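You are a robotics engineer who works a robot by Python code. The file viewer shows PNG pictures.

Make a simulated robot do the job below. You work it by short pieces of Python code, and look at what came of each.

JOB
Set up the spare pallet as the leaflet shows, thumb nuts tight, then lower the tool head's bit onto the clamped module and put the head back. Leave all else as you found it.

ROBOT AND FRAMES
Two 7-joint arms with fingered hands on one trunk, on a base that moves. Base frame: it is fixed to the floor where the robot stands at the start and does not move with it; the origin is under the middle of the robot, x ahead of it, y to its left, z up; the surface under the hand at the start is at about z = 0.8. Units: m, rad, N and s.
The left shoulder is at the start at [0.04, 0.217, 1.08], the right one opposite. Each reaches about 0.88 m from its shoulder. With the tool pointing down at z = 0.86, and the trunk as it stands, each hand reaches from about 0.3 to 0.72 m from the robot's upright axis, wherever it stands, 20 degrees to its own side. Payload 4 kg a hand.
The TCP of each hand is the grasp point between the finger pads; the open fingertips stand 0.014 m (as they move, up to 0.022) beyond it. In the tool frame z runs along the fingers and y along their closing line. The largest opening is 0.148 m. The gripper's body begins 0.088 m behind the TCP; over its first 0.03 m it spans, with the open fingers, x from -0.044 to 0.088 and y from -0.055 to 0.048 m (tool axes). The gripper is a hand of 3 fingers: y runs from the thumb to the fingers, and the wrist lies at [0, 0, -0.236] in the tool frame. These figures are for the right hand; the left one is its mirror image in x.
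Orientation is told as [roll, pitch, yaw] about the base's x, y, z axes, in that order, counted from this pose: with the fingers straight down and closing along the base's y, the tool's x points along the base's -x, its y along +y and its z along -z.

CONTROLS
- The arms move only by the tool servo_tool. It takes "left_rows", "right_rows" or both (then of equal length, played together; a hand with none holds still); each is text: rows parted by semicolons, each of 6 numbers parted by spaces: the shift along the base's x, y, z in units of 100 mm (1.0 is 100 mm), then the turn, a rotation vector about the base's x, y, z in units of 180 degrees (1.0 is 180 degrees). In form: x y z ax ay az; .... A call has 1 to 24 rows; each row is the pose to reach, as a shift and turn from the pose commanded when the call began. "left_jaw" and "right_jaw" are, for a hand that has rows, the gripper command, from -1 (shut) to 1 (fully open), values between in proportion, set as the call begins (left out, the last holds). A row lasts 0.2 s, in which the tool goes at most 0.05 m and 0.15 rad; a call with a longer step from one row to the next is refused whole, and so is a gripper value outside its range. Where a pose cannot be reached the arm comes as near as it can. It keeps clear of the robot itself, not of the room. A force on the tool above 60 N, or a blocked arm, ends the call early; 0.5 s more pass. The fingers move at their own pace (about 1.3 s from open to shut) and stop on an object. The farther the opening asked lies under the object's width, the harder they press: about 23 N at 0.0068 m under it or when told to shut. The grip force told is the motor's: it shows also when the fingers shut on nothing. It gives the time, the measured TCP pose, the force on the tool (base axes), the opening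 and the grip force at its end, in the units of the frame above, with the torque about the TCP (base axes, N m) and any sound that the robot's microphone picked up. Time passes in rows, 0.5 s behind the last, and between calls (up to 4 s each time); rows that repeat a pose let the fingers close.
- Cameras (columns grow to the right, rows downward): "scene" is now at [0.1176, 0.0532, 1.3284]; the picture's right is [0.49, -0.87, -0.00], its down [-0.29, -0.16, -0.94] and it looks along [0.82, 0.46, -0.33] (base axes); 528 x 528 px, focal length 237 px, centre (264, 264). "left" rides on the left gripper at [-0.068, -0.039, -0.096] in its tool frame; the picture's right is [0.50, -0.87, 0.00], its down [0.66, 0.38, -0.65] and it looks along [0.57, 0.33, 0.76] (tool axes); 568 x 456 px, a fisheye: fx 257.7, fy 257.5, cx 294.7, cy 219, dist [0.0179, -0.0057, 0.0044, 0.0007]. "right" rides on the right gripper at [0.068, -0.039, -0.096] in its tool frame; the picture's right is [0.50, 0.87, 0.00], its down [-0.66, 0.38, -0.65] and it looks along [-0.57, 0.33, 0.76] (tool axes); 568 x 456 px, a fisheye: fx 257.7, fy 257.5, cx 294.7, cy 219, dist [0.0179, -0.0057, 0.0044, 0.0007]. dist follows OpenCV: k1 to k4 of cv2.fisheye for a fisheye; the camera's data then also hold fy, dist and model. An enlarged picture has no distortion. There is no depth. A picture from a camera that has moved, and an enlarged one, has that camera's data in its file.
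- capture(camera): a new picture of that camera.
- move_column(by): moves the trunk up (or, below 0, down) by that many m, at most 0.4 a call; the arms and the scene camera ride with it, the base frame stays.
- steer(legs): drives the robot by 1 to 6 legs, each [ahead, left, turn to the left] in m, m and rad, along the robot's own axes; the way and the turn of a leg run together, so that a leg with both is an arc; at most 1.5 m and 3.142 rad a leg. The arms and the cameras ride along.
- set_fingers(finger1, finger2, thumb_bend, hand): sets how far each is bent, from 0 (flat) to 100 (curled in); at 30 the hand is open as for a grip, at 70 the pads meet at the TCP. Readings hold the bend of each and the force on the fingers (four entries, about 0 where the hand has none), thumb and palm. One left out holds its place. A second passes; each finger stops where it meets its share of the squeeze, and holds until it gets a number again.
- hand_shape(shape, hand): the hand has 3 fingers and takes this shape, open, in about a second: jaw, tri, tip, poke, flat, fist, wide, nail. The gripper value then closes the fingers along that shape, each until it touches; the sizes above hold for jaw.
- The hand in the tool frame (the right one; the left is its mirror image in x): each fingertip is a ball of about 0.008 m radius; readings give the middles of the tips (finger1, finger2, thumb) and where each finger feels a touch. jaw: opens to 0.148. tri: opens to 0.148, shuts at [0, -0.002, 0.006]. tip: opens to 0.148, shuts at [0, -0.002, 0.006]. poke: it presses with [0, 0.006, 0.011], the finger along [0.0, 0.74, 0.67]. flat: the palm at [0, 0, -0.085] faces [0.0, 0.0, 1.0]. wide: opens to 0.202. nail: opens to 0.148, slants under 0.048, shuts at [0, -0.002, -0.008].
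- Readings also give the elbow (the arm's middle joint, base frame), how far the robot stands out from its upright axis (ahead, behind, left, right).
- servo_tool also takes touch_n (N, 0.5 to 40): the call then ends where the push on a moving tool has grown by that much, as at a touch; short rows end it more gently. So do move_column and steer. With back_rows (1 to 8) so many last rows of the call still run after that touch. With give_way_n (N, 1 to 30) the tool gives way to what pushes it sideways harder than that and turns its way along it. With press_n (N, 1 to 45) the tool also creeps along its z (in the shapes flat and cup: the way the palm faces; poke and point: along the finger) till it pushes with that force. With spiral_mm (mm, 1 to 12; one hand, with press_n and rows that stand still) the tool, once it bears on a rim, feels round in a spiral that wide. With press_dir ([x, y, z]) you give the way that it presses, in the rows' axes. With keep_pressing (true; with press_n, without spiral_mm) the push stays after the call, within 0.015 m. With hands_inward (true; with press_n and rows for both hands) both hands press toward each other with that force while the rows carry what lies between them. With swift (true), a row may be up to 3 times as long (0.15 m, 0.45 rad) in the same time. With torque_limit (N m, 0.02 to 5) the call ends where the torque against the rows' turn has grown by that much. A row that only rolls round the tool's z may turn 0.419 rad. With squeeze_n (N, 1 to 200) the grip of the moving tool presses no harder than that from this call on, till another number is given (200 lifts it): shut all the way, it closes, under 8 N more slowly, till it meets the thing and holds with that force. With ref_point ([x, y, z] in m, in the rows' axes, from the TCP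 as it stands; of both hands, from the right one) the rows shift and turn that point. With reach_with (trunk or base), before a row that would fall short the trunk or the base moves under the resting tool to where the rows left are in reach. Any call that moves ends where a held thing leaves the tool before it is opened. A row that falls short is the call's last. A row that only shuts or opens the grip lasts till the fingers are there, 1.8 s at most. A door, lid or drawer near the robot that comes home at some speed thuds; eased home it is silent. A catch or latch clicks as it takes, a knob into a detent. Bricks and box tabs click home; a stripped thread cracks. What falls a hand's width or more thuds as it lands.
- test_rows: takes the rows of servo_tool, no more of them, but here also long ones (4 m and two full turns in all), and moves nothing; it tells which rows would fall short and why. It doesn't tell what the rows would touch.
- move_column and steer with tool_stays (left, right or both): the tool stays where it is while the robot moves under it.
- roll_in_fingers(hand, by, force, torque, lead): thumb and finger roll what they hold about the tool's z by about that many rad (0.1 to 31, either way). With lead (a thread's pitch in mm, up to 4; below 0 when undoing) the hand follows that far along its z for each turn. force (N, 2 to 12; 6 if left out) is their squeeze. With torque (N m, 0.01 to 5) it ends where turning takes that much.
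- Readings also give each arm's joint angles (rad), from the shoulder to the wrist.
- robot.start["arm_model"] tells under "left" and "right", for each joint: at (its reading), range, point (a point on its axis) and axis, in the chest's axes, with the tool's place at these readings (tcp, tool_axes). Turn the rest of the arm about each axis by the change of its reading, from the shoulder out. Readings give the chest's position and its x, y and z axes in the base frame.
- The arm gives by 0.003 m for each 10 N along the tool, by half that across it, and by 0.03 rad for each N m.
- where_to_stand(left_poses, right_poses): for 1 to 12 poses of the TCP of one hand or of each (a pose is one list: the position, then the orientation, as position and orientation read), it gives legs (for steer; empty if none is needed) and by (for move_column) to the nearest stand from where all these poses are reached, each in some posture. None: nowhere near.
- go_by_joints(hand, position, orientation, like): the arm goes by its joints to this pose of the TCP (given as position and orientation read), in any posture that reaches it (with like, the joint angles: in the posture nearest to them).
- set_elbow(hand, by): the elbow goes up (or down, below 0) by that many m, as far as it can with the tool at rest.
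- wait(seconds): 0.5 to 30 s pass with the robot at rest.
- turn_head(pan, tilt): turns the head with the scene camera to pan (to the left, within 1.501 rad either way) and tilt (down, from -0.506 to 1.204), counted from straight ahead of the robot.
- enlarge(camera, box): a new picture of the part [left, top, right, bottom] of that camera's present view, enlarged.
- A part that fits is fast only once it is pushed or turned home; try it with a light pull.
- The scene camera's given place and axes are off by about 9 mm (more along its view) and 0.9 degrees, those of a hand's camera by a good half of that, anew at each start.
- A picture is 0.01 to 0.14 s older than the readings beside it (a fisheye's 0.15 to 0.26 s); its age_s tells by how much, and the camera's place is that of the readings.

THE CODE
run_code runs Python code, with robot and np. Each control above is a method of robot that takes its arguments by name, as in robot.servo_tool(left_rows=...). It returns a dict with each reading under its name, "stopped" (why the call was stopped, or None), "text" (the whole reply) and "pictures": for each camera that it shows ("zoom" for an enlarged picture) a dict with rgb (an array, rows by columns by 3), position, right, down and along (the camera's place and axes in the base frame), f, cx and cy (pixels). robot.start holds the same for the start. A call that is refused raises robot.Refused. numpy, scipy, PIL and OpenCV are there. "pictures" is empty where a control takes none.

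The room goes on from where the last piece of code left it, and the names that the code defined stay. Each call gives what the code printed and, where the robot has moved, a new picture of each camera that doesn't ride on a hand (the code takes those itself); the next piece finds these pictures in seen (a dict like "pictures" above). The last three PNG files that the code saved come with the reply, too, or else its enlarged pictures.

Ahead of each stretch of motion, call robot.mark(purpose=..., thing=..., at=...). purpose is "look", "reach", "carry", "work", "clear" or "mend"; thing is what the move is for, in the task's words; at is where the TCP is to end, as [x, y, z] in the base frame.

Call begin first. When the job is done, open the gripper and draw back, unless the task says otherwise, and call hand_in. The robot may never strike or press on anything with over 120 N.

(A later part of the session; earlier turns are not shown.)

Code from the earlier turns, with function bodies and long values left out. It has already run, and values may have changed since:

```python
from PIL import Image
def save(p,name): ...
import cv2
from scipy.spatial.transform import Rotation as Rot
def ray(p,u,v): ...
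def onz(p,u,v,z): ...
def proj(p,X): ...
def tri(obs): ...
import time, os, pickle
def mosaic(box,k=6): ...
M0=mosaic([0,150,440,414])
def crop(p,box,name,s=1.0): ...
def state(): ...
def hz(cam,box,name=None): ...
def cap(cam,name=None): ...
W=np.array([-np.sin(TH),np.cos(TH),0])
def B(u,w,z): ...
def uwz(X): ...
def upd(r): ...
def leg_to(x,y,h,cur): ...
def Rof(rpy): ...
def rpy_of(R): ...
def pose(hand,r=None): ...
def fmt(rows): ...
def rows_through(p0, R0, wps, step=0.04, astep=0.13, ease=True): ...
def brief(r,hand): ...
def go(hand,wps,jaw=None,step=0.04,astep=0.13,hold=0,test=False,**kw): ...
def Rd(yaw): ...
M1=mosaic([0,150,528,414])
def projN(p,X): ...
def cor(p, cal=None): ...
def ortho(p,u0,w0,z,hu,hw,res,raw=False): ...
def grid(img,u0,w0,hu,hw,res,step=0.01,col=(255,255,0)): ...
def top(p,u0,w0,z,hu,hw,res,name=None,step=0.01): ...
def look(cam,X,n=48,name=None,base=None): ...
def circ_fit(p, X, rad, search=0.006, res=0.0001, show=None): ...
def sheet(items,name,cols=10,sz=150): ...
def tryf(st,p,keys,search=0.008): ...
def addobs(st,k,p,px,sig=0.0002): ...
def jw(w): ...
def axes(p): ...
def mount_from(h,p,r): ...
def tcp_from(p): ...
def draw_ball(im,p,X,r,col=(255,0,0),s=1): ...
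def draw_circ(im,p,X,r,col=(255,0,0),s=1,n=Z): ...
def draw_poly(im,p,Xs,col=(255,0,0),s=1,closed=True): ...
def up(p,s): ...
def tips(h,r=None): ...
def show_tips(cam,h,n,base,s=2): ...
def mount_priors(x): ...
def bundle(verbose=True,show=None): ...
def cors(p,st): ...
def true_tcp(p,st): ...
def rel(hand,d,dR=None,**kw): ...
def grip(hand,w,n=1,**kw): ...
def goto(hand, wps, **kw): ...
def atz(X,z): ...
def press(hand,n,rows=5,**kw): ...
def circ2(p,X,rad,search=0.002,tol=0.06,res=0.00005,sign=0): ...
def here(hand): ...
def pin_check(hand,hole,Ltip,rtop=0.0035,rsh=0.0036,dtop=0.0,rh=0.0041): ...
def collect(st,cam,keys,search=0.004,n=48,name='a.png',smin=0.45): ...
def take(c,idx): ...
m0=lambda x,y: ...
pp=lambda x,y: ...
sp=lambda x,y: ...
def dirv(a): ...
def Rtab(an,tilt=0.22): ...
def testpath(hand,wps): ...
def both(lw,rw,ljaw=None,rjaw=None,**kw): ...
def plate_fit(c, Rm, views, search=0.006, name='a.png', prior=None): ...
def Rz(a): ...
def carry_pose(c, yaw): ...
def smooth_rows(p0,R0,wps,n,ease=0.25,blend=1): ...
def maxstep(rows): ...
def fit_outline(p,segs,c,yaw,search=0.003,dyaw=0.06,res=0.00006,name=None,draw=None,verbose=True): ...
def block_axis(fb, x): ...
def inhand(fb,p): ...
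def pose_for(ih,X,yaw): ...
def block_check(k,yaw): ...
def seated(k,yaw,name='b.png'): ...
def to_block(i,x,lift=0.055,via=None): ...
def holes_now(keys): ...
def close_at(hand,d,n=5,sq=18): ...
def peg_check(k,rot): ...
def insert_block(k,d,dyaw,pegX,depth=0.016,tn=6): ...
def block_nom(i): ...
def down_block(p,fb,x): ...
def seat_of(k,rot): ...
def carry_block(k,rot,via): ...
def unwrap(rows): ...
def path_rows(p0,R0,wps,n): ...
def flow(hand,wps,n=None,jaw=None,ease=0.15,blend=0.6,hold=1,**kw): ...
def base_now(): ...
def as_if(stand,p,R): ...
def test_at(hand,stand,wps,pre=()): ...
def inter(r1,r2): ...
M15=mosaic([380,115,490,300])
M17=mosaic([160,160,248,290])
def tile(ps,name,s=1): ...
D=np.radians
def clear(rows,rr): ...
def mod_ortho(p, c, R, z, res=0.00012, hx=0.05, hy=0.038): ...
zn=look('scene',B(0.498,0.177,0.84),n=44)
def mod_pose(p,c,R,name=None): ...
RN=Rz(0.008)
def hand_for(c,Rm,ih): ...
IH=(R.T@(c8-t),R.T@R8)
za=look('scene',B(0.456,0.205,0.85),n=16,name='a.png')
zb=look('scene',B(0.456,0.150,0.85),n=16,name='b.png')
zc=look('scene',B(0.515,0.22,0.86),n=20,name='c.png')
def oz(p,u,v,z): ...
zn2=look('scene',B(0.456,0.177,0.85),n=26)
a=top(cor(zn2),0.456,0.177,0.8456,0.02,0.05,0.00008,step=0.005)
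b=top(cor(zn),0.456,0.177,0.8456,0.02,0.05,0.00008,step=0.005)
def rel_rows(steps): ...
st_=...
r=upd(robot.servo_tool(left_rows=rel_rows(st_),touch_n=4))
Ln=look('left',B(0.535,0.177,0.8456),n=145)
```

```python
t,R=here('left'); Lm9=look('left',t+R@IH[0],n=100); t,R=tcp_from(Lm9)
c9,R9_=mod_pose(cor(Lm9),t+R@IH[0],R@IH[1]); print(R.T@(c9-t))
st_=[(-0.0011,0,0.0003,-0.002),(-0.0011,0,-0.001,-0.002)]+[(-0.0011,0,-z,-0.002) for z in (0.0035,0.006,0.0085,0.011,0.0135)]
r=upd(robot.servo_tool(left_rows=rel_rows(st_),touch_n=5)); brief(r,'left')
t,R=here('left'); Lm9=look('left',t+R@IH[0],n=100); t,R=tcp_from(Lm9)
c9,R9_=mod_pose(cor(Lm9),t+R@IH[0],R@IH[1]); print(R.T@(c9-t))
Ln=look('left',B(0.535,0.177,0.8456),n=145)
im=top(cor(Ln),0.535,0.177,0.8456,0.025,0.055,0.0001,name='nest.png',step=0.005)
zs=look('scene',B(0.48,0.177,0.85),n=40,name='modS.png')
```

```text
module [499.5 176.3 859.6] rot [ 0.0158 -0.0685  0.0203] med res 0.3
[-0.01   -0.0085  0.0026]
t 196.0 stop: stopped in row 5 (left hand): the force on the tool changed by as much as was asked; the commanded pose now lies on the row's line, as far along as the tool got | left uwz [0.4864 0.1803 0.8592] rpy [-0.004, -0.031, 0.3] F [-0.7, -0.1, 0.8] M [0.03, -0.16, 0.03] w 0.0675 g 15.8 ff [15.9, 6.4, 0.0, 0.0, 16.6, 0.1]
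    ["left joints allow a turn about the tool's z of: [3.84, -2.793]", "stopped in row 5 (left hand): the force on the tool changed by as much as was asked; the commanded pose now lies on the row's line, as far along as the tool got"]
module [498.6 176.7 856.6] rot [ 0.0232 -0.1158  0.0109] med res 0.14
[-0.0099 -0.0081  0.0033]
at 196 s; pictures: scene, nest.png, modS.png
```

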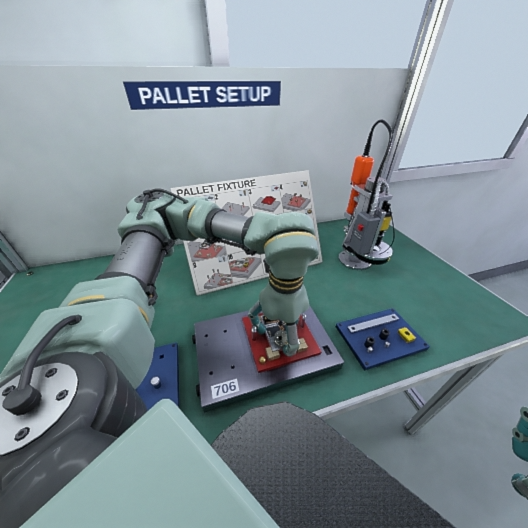

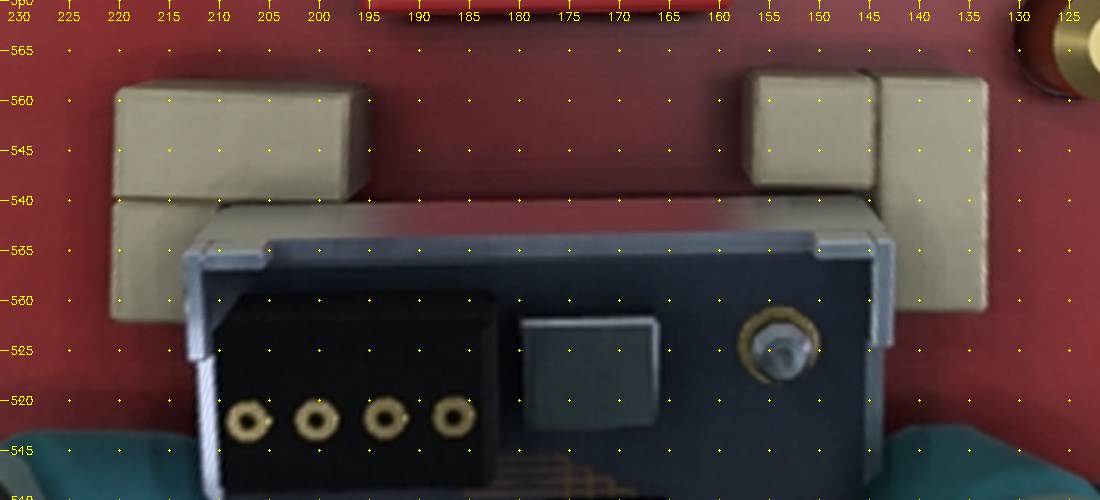

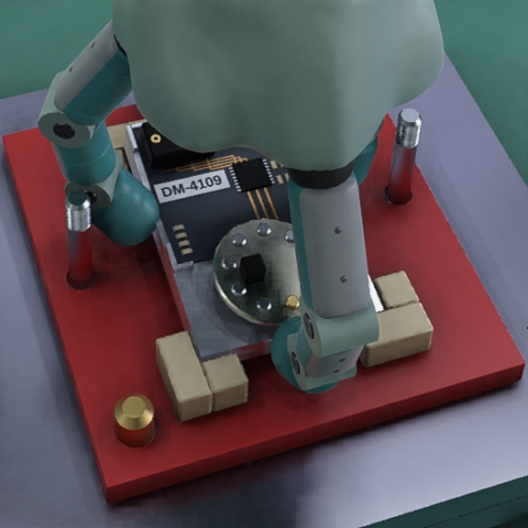

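```python
La=look('left',B(0.538,0.208,0.8456),n=30); a=top(cor(La),0.538,0.208,0.8456,0.009,0.009,0.00004,step=0.002)
Lb=look('left',B(0.539,0.146,0.8456),n=30); b=top(cor(Lb),0.539,0.146,0.8456,0.009,0.009,0.00004,step=0.002)
gm=lambda im:np.clip((im/255.)**0.7*255,0,255).astype(np.uint8)
Image.fromarray(gm(np.hstack([a,b]))).save('t.png')
zn2=look('scene',B(0.456,0.177,0.85),n=26)
a=top(cor(zn2),0.456,0.177,0.8456,0.02,0.05,0.00008,step=0.005,name='nest.png')
```

```text
at 196 s; pictures: t.png, nest.png
```

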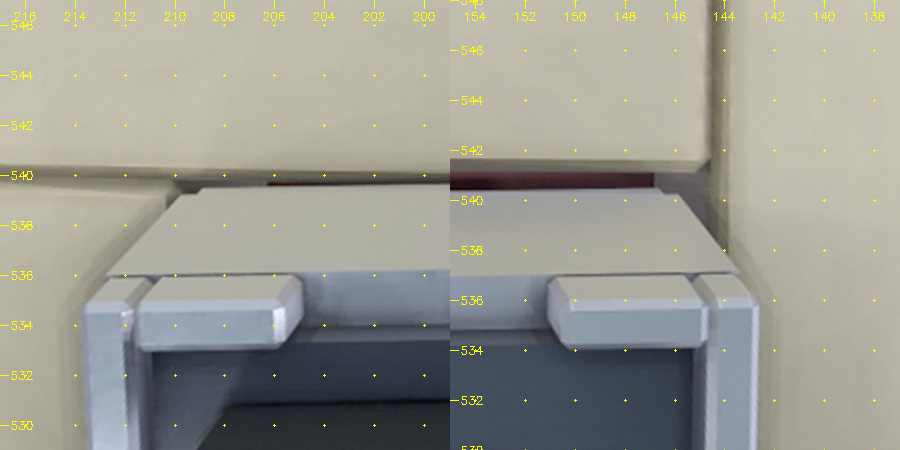

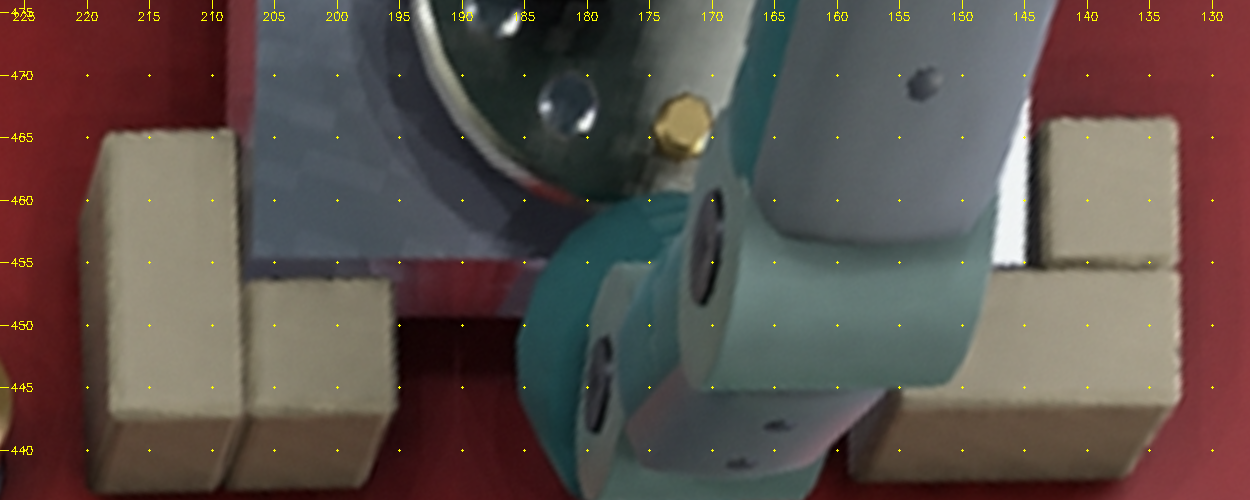

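```python
st_=[(0,-0.0011,0.0006,0),(0,-0.0011,0.0,0)]+[(0,-0.0011,-z,0) for z in (0.0015,0.0035,0.0055,0.0075,0.0095,0.011)]
r=upd(robot.servo_tool(left_rows=rel_rows(st_),touch_n=5)); brief(r,'left')
t,R=here('left'); Lm9=look('left',t+R@IH[0],n=100); t,R=tcp_from(Lm9)
c9,R9_=mod_pose(cor(Lm9),t+R@IH[0],R@IH[1]); print(R.T@(c9-t))
Ln=look('left',B(0.535,0.177,0.8456),n=145)
im=top(cor(Ln),0.535,0.177,0.8456,0.025,0.055,0.0001,name='nest.png',step=0.005)
zs=look('scene',B(0.48,0.177,0.85),n=40,name='modS.png')
```

```text
t 197.6 stop: stopped in row 6 (left hand): the force on the tool changed by as much as was asked; the commanded pose now lies on the row's line, as far along as the tool got | left uwz [0.4862 0.1785 0.8588] rpy [-0.004, -0.029, 0.303] F [-1.1, 0.3, 1.7] M [0.01, -0.12, 0.03] w 0.0677 g 15.9 ff [16.6, 6.7, 0.0, 0.1, 16.7, 0.0]
    ["left joints allow a turn about the tool's z of: [3.84, -2.793]", "stopped in row 6 (left hand): the force on the tool changed by as much as was asked; the commanded pose now lies on the row's line, as far along as the tool got"]
module [496.8 177.6 856. ] rot [ 0.0191 -0.1152  0.0055] med res 0.08
[-0.0102 -0.0076  0.0031]
at 198 s; pictures: scene, nest.png, modS.png
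```

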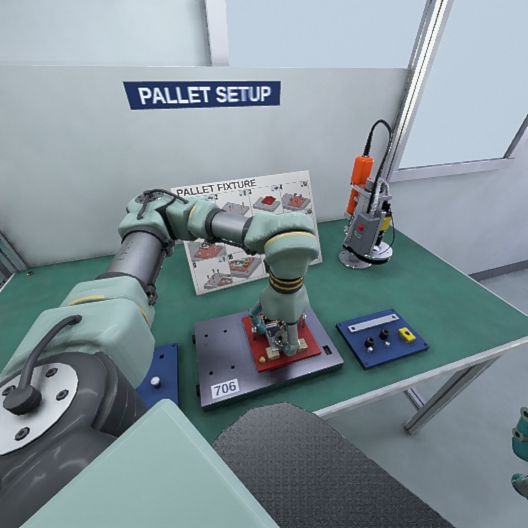

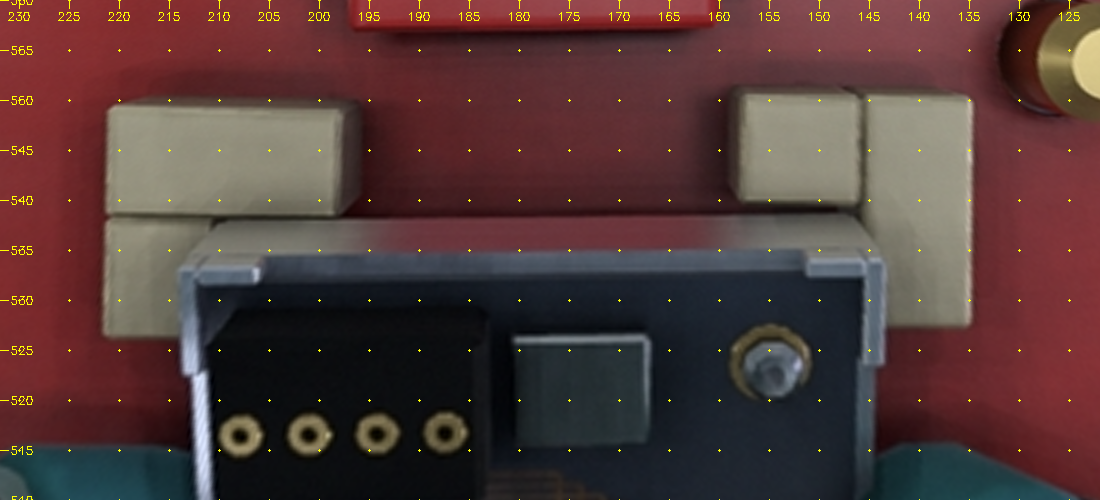

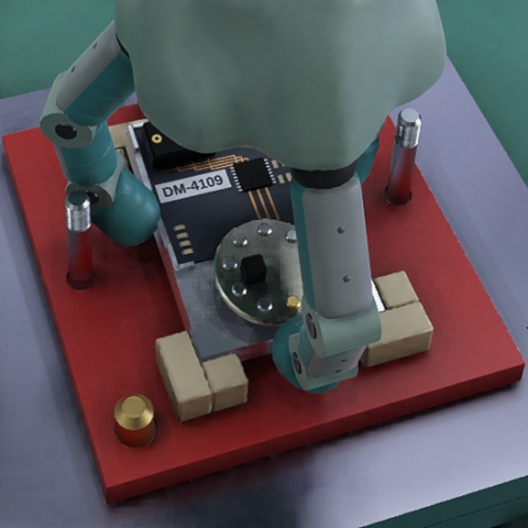

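```python
La=look('left',B(0.536,0.210,0.8456),n=36); a=top(cor(La),0.535,0.210,0.8456,0.011,0.009,0.00004,step=0.002)
Lb=look('left',B(0.537,0.147,0.8456),n=36); b=top(cor(Lb),0.535,0.147,0.8456,0.011,0.009,0.00004,step=0.002)
Image.fromarray(gm(np.hstack([a,b]))).save('t.png')
zc=look('scene',B(0.525,0.21,0.85),n=16); zd=look('scene',B(0.46,0.20,0.845),n=16)
Image.fromarray(gm(np.hstack([zc['rgb'],zd['rgb']]))).save('nest.png')
pl=cap('left','now_left.png'); print(r['left_fingertips'],[l for l in r['text'].split('\n') if 'touch' in l])
```

```text
[[-0.0359, 0.0192, 0.005], [0.0343, 0.017, 0.0039], [0.0004, -0.0434, 0.005]] ['left_touch: [[-0.0334, 0.0148, 0.0049], [0.0289, 0.0151, 0.0051], [-0.0018, -0.0397, 0.0049]]']
at 198 s; pictures: t.png, nest.png, now_left.png
```

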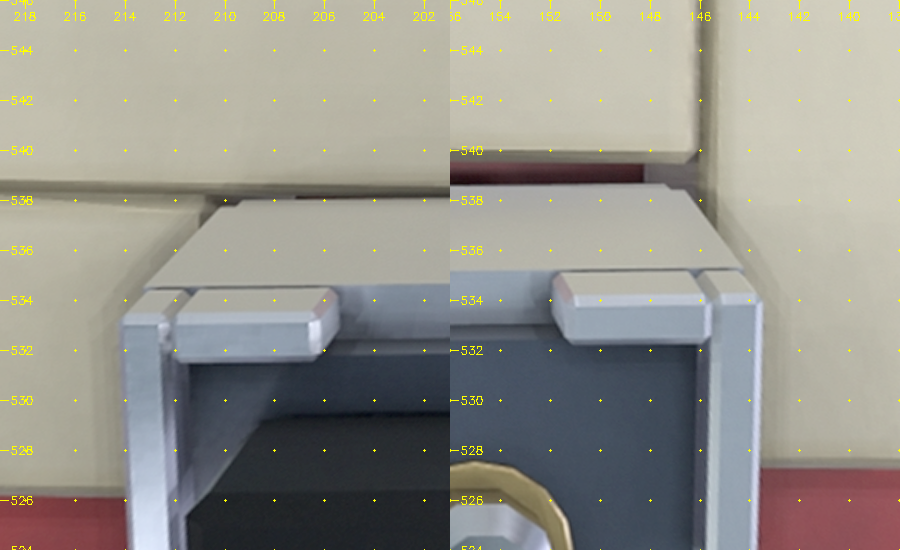

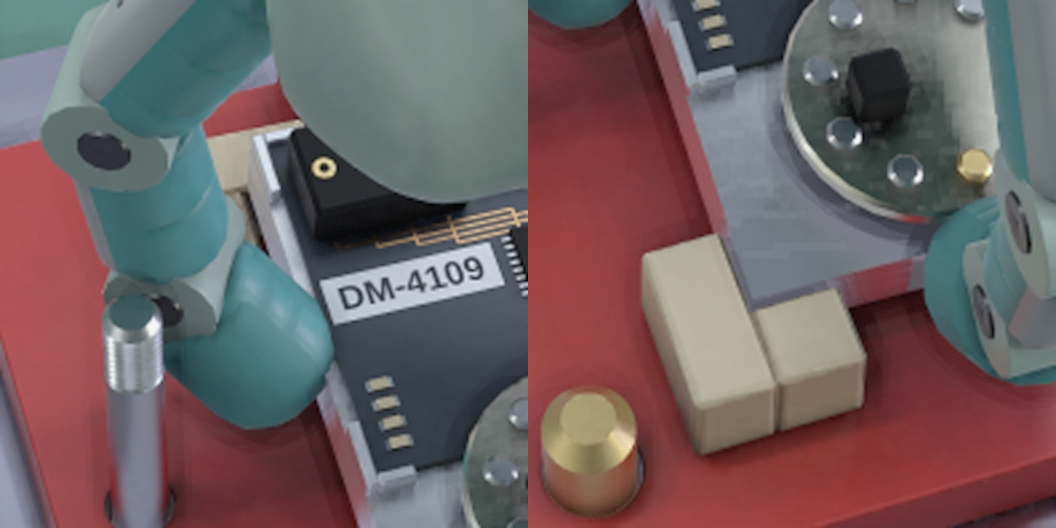

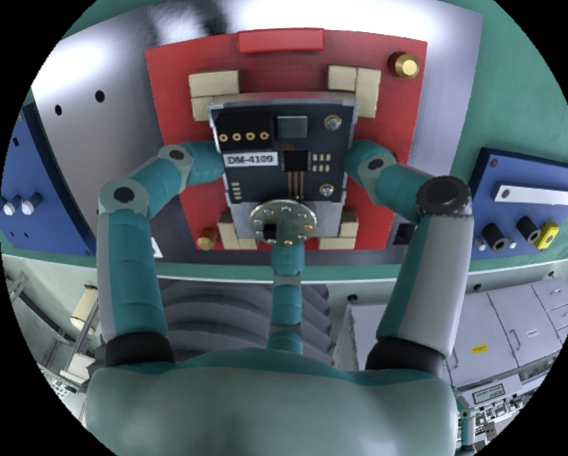

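```python
st_=[(0,0,0.003,0),(-0.0012,-0.0003,0.0035,0),(-0.0012,-0.0003,0.0035,0)]
r=upd(robot.servo_tool(left_rows=rel_rows(st_))); brief(r,'left')
def corners():
    t,R=here('left'); Lm9=look('left',t+R@IH[0],n=100); t,R=tcp_from(Lm9)
    c9,R9_=mod_pose(cor(Lm9),t+R@IH[0],R@IH[1]); c9,R9_=mod_pose(cor(Lm9),c9,R9_)
    La=look('left',B(0.536,0.206,0.8456),n=44); a=top(cor(La),0.536,0.206,0.8456,0.009,0.012,0.00004,step=0.002)
    Lb=look('left',B(0.537,0.150,0.8456),n=44); b=top(cor(Lb),0.536,0.150,0.8456,0.009,0.012,0.00004,step=0.002)
    Image.fromarray(gm(np.hstack([a,b]))).save('t.png')
    zn2=look('scene',B(0.456,0.177,0.85),n=26)
    a=top(cor(zn2),0.456,0.177,0.8456,0.02,0.05,0.00008,step=0.005,name='nest.png')
corners()
```

```text
t 198.6 stop: None | left uwz [0.4842 0.1784 0.8614] rpy [-0.006, -0.023, 0.304] F [-0.6, 0.2, -1.4] M [0.0, 0.04, -0.01] w 0.0676 g 16.0 ff [15.5, 7.0, 0.0, 0.0, 16.0, 0.1]
    ["left joints allow a turn about the tool's z of: [3.84, -2.793]"]
module [497.  175.5 860.5] rot [-0.0261  0.012   0.0159] med res 0.38
module [497.  175.5 860.5] rot [-0.0261  0.012   0.0159] med res 0.38
at 199 s; pictures: scene, t.png, nest.png
```

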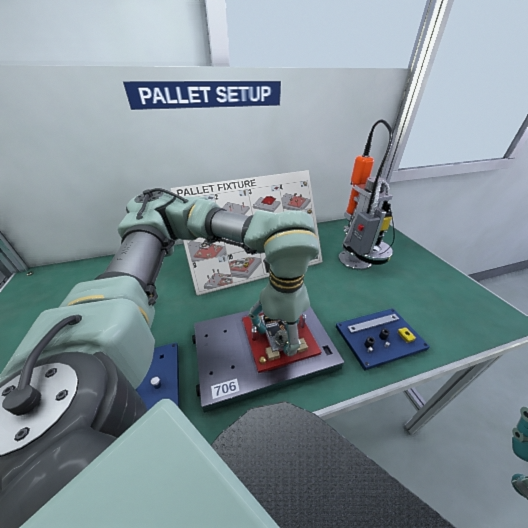

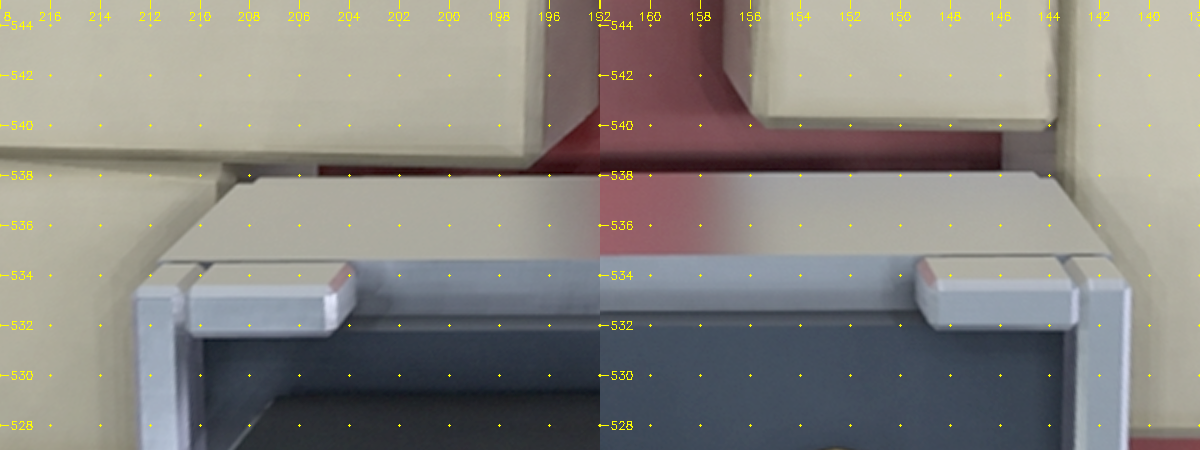

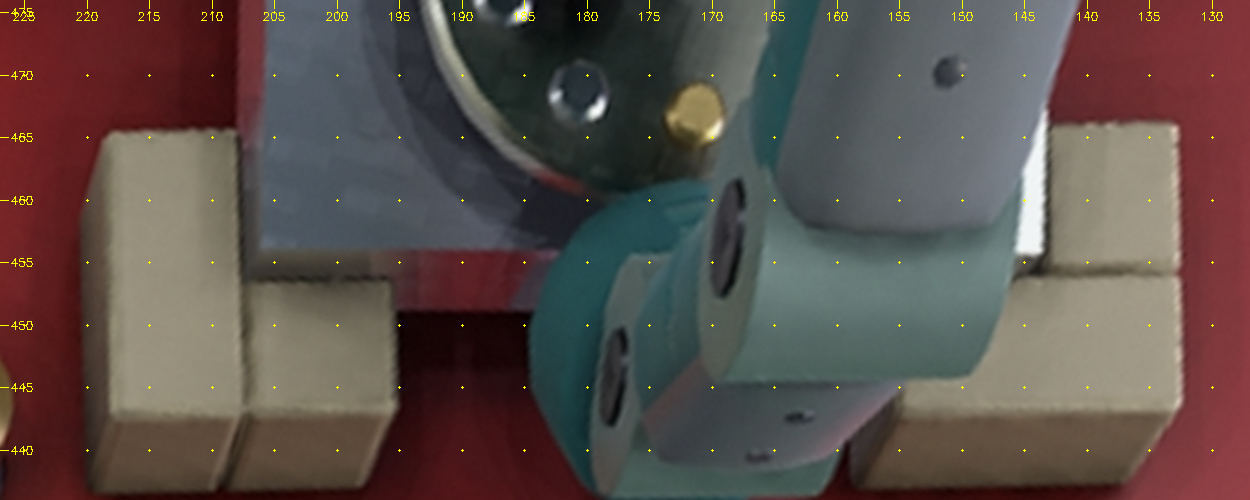

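```python
def rel_rows2(steps):
    return fmt([list(B(*s[:3])*10)+list(B(*s[3:6])/np.pi) for s in steps])
st_=[(-0.0008,0,0,0,0.03,0),(-0.0010,0,0,0,0.07,0)]+[(-0.0010,0,-z,0,0.07,0) for z in (0.001,0.003,0.005,0.007,0.009,0.011,0.013,0.015)]
r=upd(robot.servo_tool(left_rows=rel_rows2(st_),touch_n=7,ref_point=[float(x) for x in B(0.028,0,-0.0174)])); brief(r,'left')
def corners():
    t,R=here('left'); Lm9=look('left',t+R@IH[0],n=100); t,R=tcp_from(Lm9)
    for tl in (0,-0.06,-0.11):
        c9,R9_=mod_pose(cor(Lm9),t+R@IH[0],Rot.from_rotvec(W*tl).as_matrix()@RN)
    La=look('left',B(0.536,0.206,0.8456),n=44); a=top(cor(La),0.536,0.206,0.8456,0.009,0.012,0.00004,step=0.002)
    Lb=look('left',B(0.537,0.150,0.8456),n=44); b=top(cor(Lb),0.536,0.150,0.8456,0.009,0.012,0.00004,step=0.002)
    Image.fromarray(gm(np.hstack([a,b]))).save('t.png')
    zs=look('scene',B(0.48,0.177,0.85),n=40,name='modS.png')
corners()
```

```text
t 201.2 stop: stopped in row 10 (left hand): the force on the tool changed by as much as was asked; the commanded pose now lies on the row's line, as far along as the tool got | left uwz [0.4849 0.1788 0.8537] rpy [0.034, 0.044, 0.306] F [0.4, 0.6, -0.3] M [-0.05, 0.07, 0.03] w 0.0678 g 16.1 ff [15.6, 7.1, 0.0, 0.1, 15.5, 0.0]
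    ["left joints allow a turn about the tool's z of: [3.84, -2.967]", "stopped in row 10 (left hand): the force on the tool changed by as much as was asked; the commanded pose now lies on the row's line, as far along as the tool got"]
module [498.3 176.2 851.5] rot [-0.0018 -0.0047 -0.0023] med res 0.09
module [498.3 176.2 851.5] rot [-0.0018 -0.0047 -0.0023] med res 0.09
module [498.3 176.2 851.5] rot [-0.0018 -0.0047 -0.0023] med res 0.09
at 201 s; pictures: scene, t.png, modS.png
```

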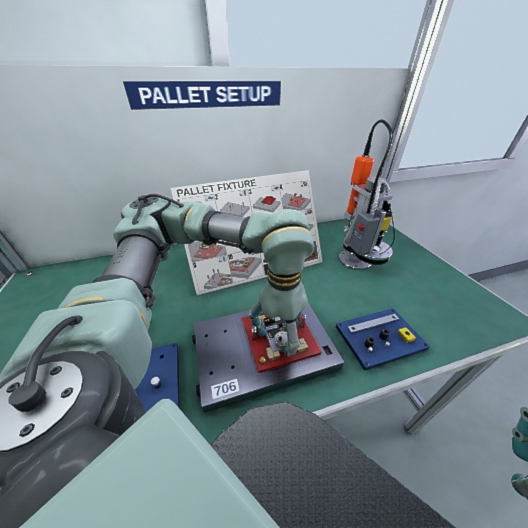

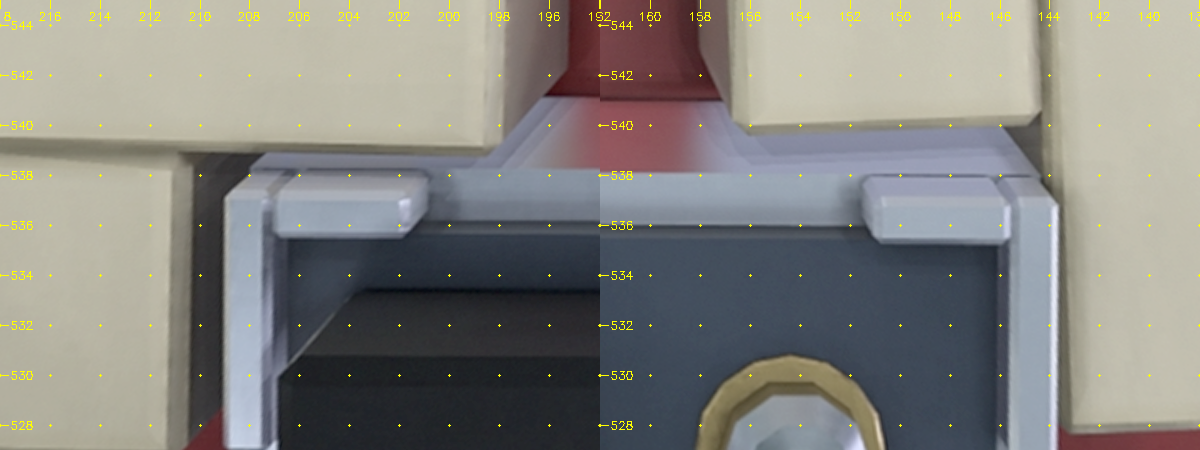

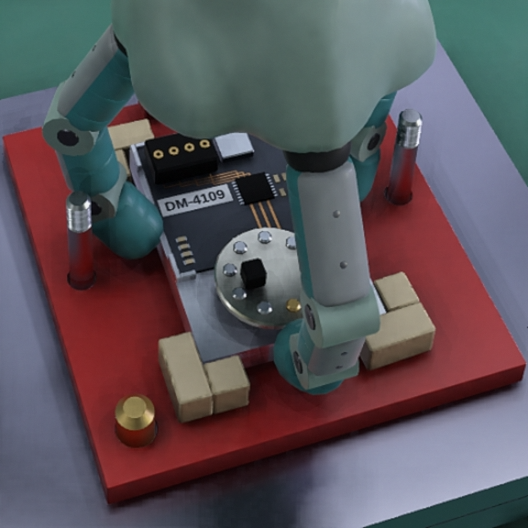

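```python
robot.mark(purpose='clear',thing='module',at=[float(x) for x in B(0.487,0.179,0.91)])
r=grip('left',0.079)
p0,R0=here('left')
r=goto('left',[(p0+B(0.001,0,0.012),None,0.012),(p0+B(0.002,0,0.058),Rd(D(30.3)),0.025)])
zs=look('scene',B(0.495,0.177,0.85),n=44,name='modS.png')
pl=cap('left','now_left.png')
zr=look('scene',B(0.69,0.495,0.81),n=44,name='t.png')
```

```text
t 202.3 stop: None | left uwz [0.4844 0.1777 0.8534] rpy [0.035, 0.04, 0.305] F [0.1, 0.2, 0.1] M [0.01, -0.02, -0.02] w 0.0763 g 0.1 ff [0.3, 0.0, 0.0, 0.1, 0.1, 0.1]
    ["left joints allow a turn about the tool's z of: [3.84, -2.967]"]
   tips [[-0.0409, 0.0208, 0.0052], [0.037, 0.02, 0.0047], [-0.0004, -0.0471, 0.0054]]
t 203.6 stop: None | left uwz [0.4862 0.1766 0.9114] rpy [-0.004, 0.004, 0.303] F [-0.5, 0.3, -0.1] M [-0.05, -0.01, 0.0] w 0.0782 g 0.0 ff [0.0, 0.0, 0.1, 0.1, 0.0, 0.1]
    ["left joints allow a turn about the tool's z of: [3.665, -2.793]"]
   cam-tcp [486.  176.4 910.8] [-0.0054  0.0035  0.5249] aim [486.2 177.3 911.3]
at 204 s; pictures: scene, modS.png, now_left.png, t.png
```

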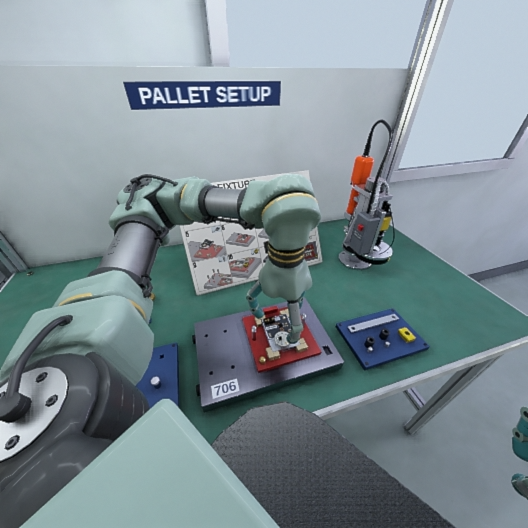

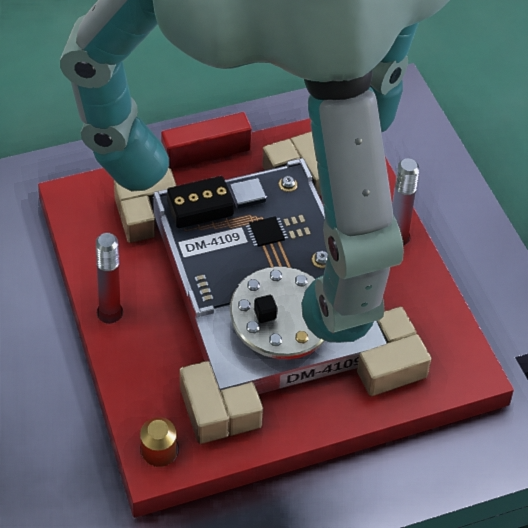

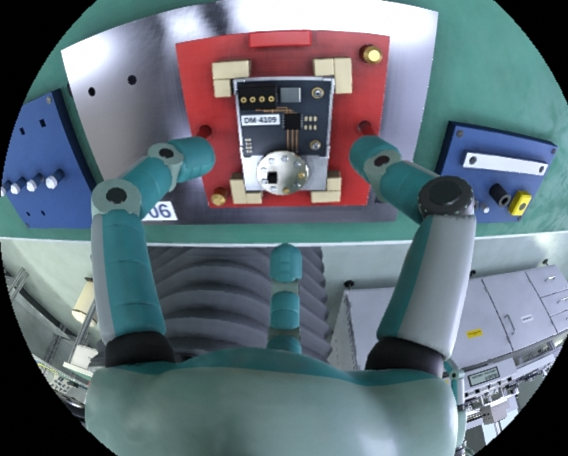

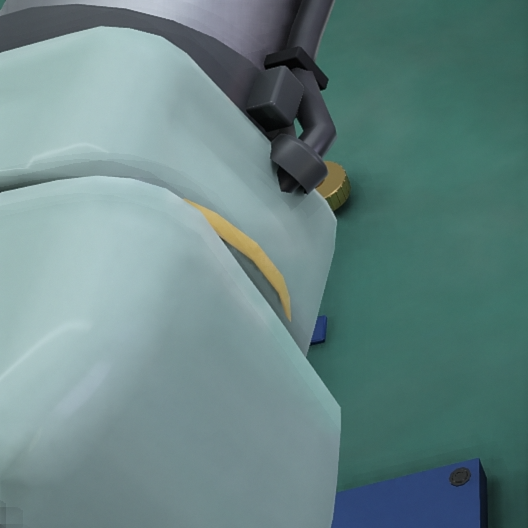

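```python
a=cor(M15)
c=[proj(a,B(*x)) for x in [(0.865,0.367,1.061),(0.904,-0.053,1.060),(0.752,-0.068,0.802),(0.713,0.352,0.802)]]; print(c)
H=cv2.getPerspectiveTransform(np.float32(c),np.float32([[0,0],[1500,0],[1500,1070],[0,1070]]))
Image.fromarray(cv2.warpPerspective(a['rgb'],H,(1520,1090),flags=cv2.INTER_CUBIC)).save('leaf15.png')
print([f for f in os.listdir('.') if f.endswith('.png')])
```

```text
[array([-775.843 ,  386.7399]), array([ 81.1932, 367.5618]), array([ 72.9825, 963.1835]), array([-738.7591, 1002.4337])]
['leaf15.png', 'modS.png', 't.png', 'now_scene.png', 'modL.png', 'modLtop.png', 'a.png', 'c.png', 'nest.png', 'now_left.png', 'b.png']
at 204 s; pictures: leaf15.png
```

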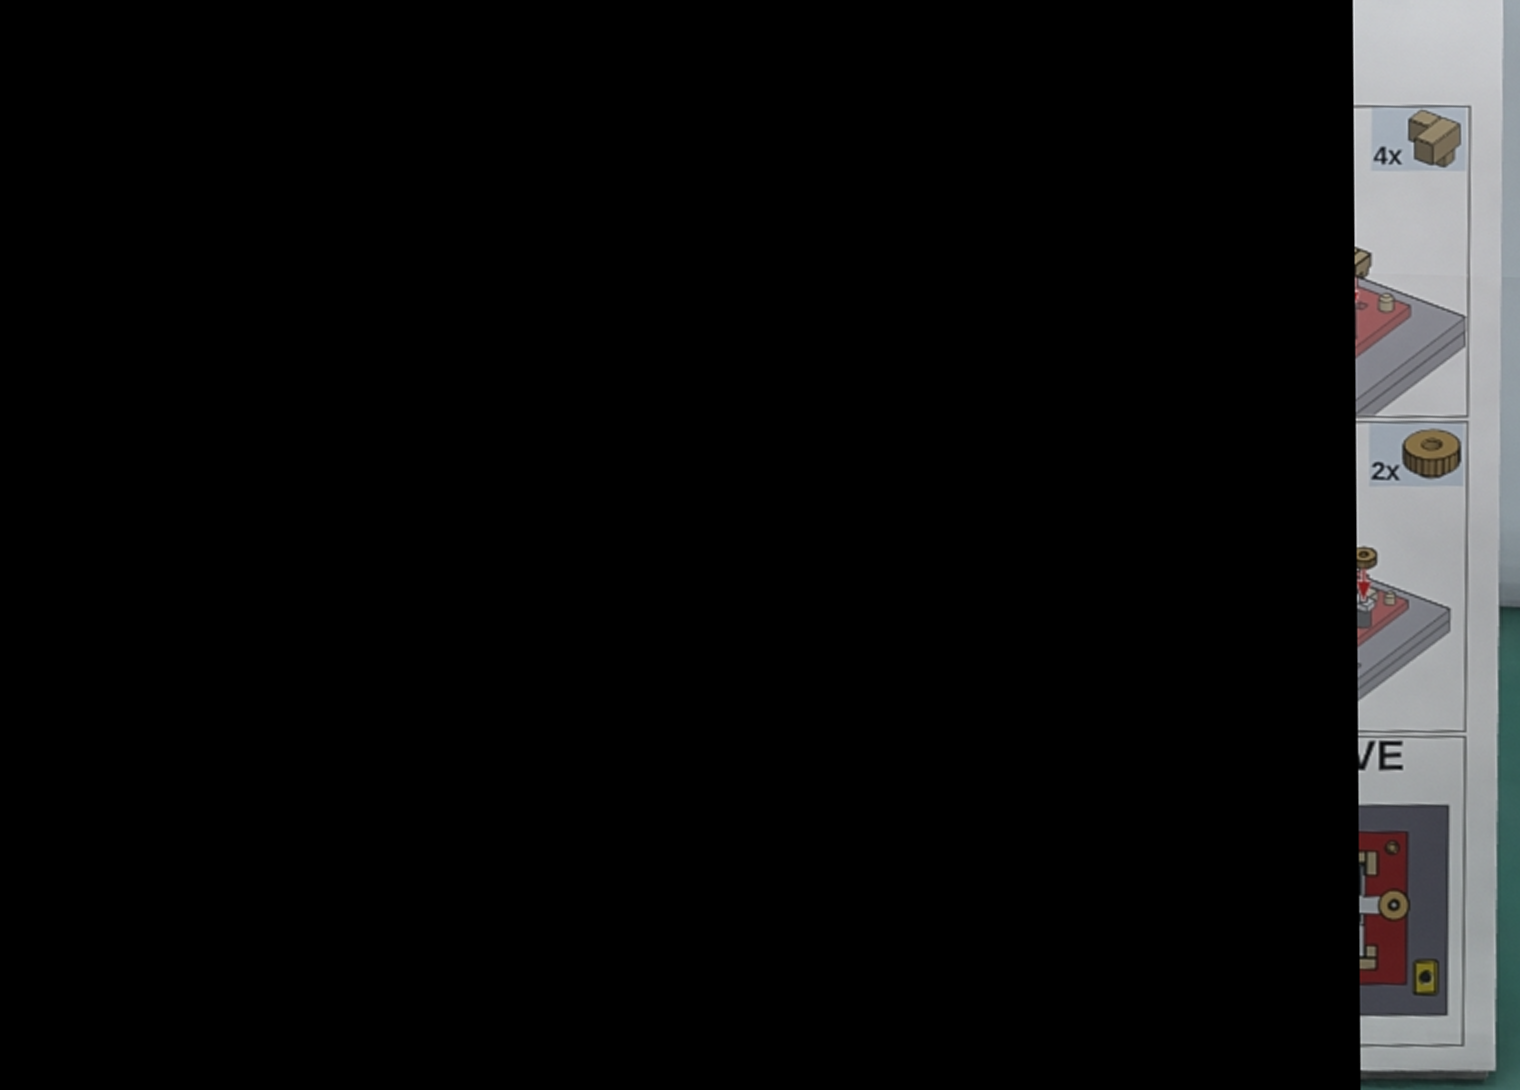

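```python
def leaf(a,name):
    c=[proj(a,B(*x)) for x in [(0.865,0.367,1.061),(0.904,-0.053,1.060),(0.752,-0.068,0.802),(0.713,0.352,0.802)]]
    H=cv2.getPerspectiveTransform(np.float32(c),np.float32([[0,0],[1500,0],[1500,1070],[0,1070]]))
    Image.fromarray(cv2.warpPerspective(a['rgb'],H,(1520,1090),flags=cv2.INTER_CUBIC)).save(name)
leaf(cor(M1),'leaf15.png')
a=top(cor(M17),0.70,0.49,0.81,0.09,0.07,0.0002,name='t.png')
```

```text
at 204 s; pictures: leaf15.png, t.png
```

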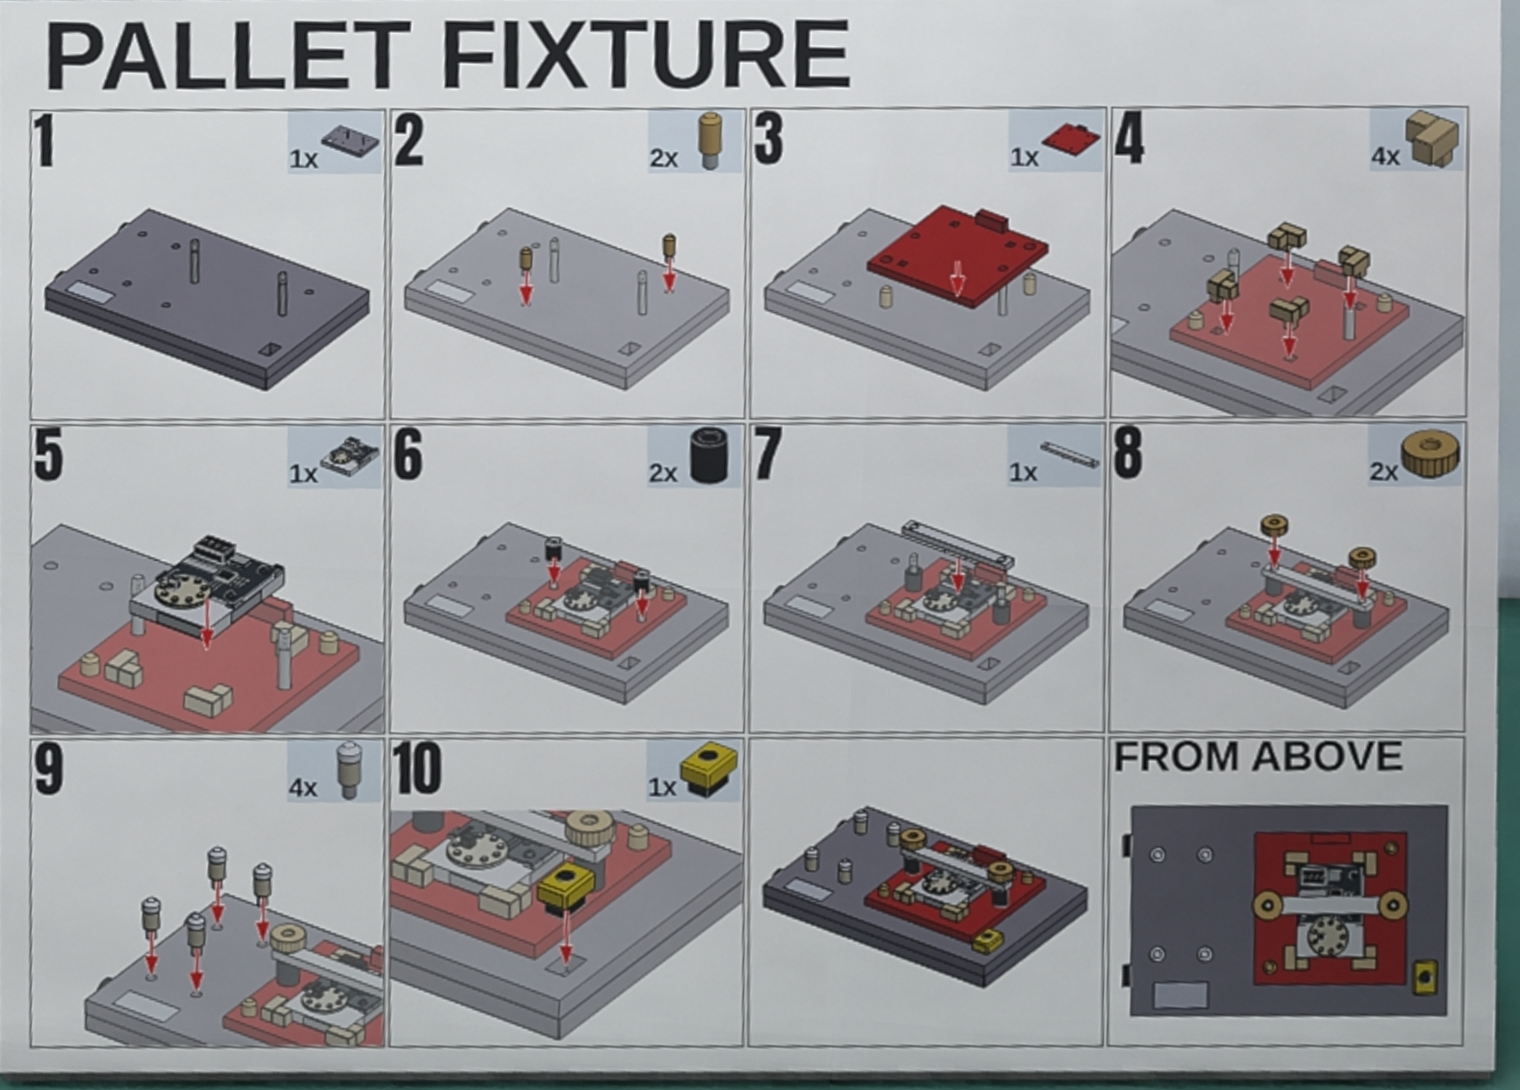

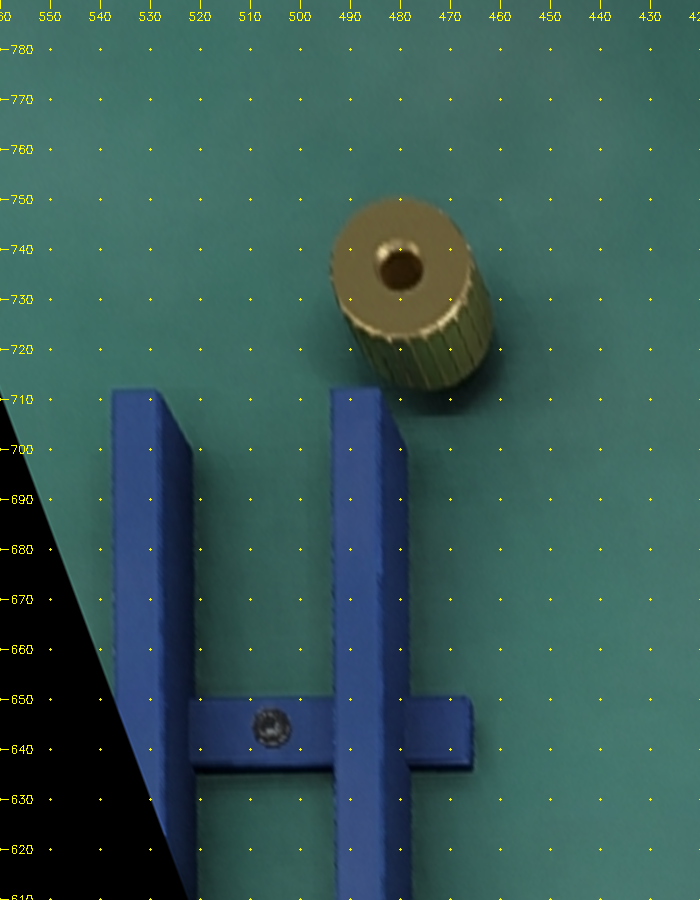

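```python
Sx=cap('scene'); M18=mosaic([310,100,310+88*1,100+88*2]); print(M18['rgb'].shape); save(M18,'h18.png')
save(M15,'h15.png')
a=M0['rgb'][100:900,1650:2250]; Image.fromarray(cv2.resize(a,None,fx=1.5,fy=1.5,interpolation=cv2.INTER_CUBIC)).save('h0.png')
```

```text
(1056, 528, 3)
at 204 s; pictures: h18.png, h15.png, h0.png
```

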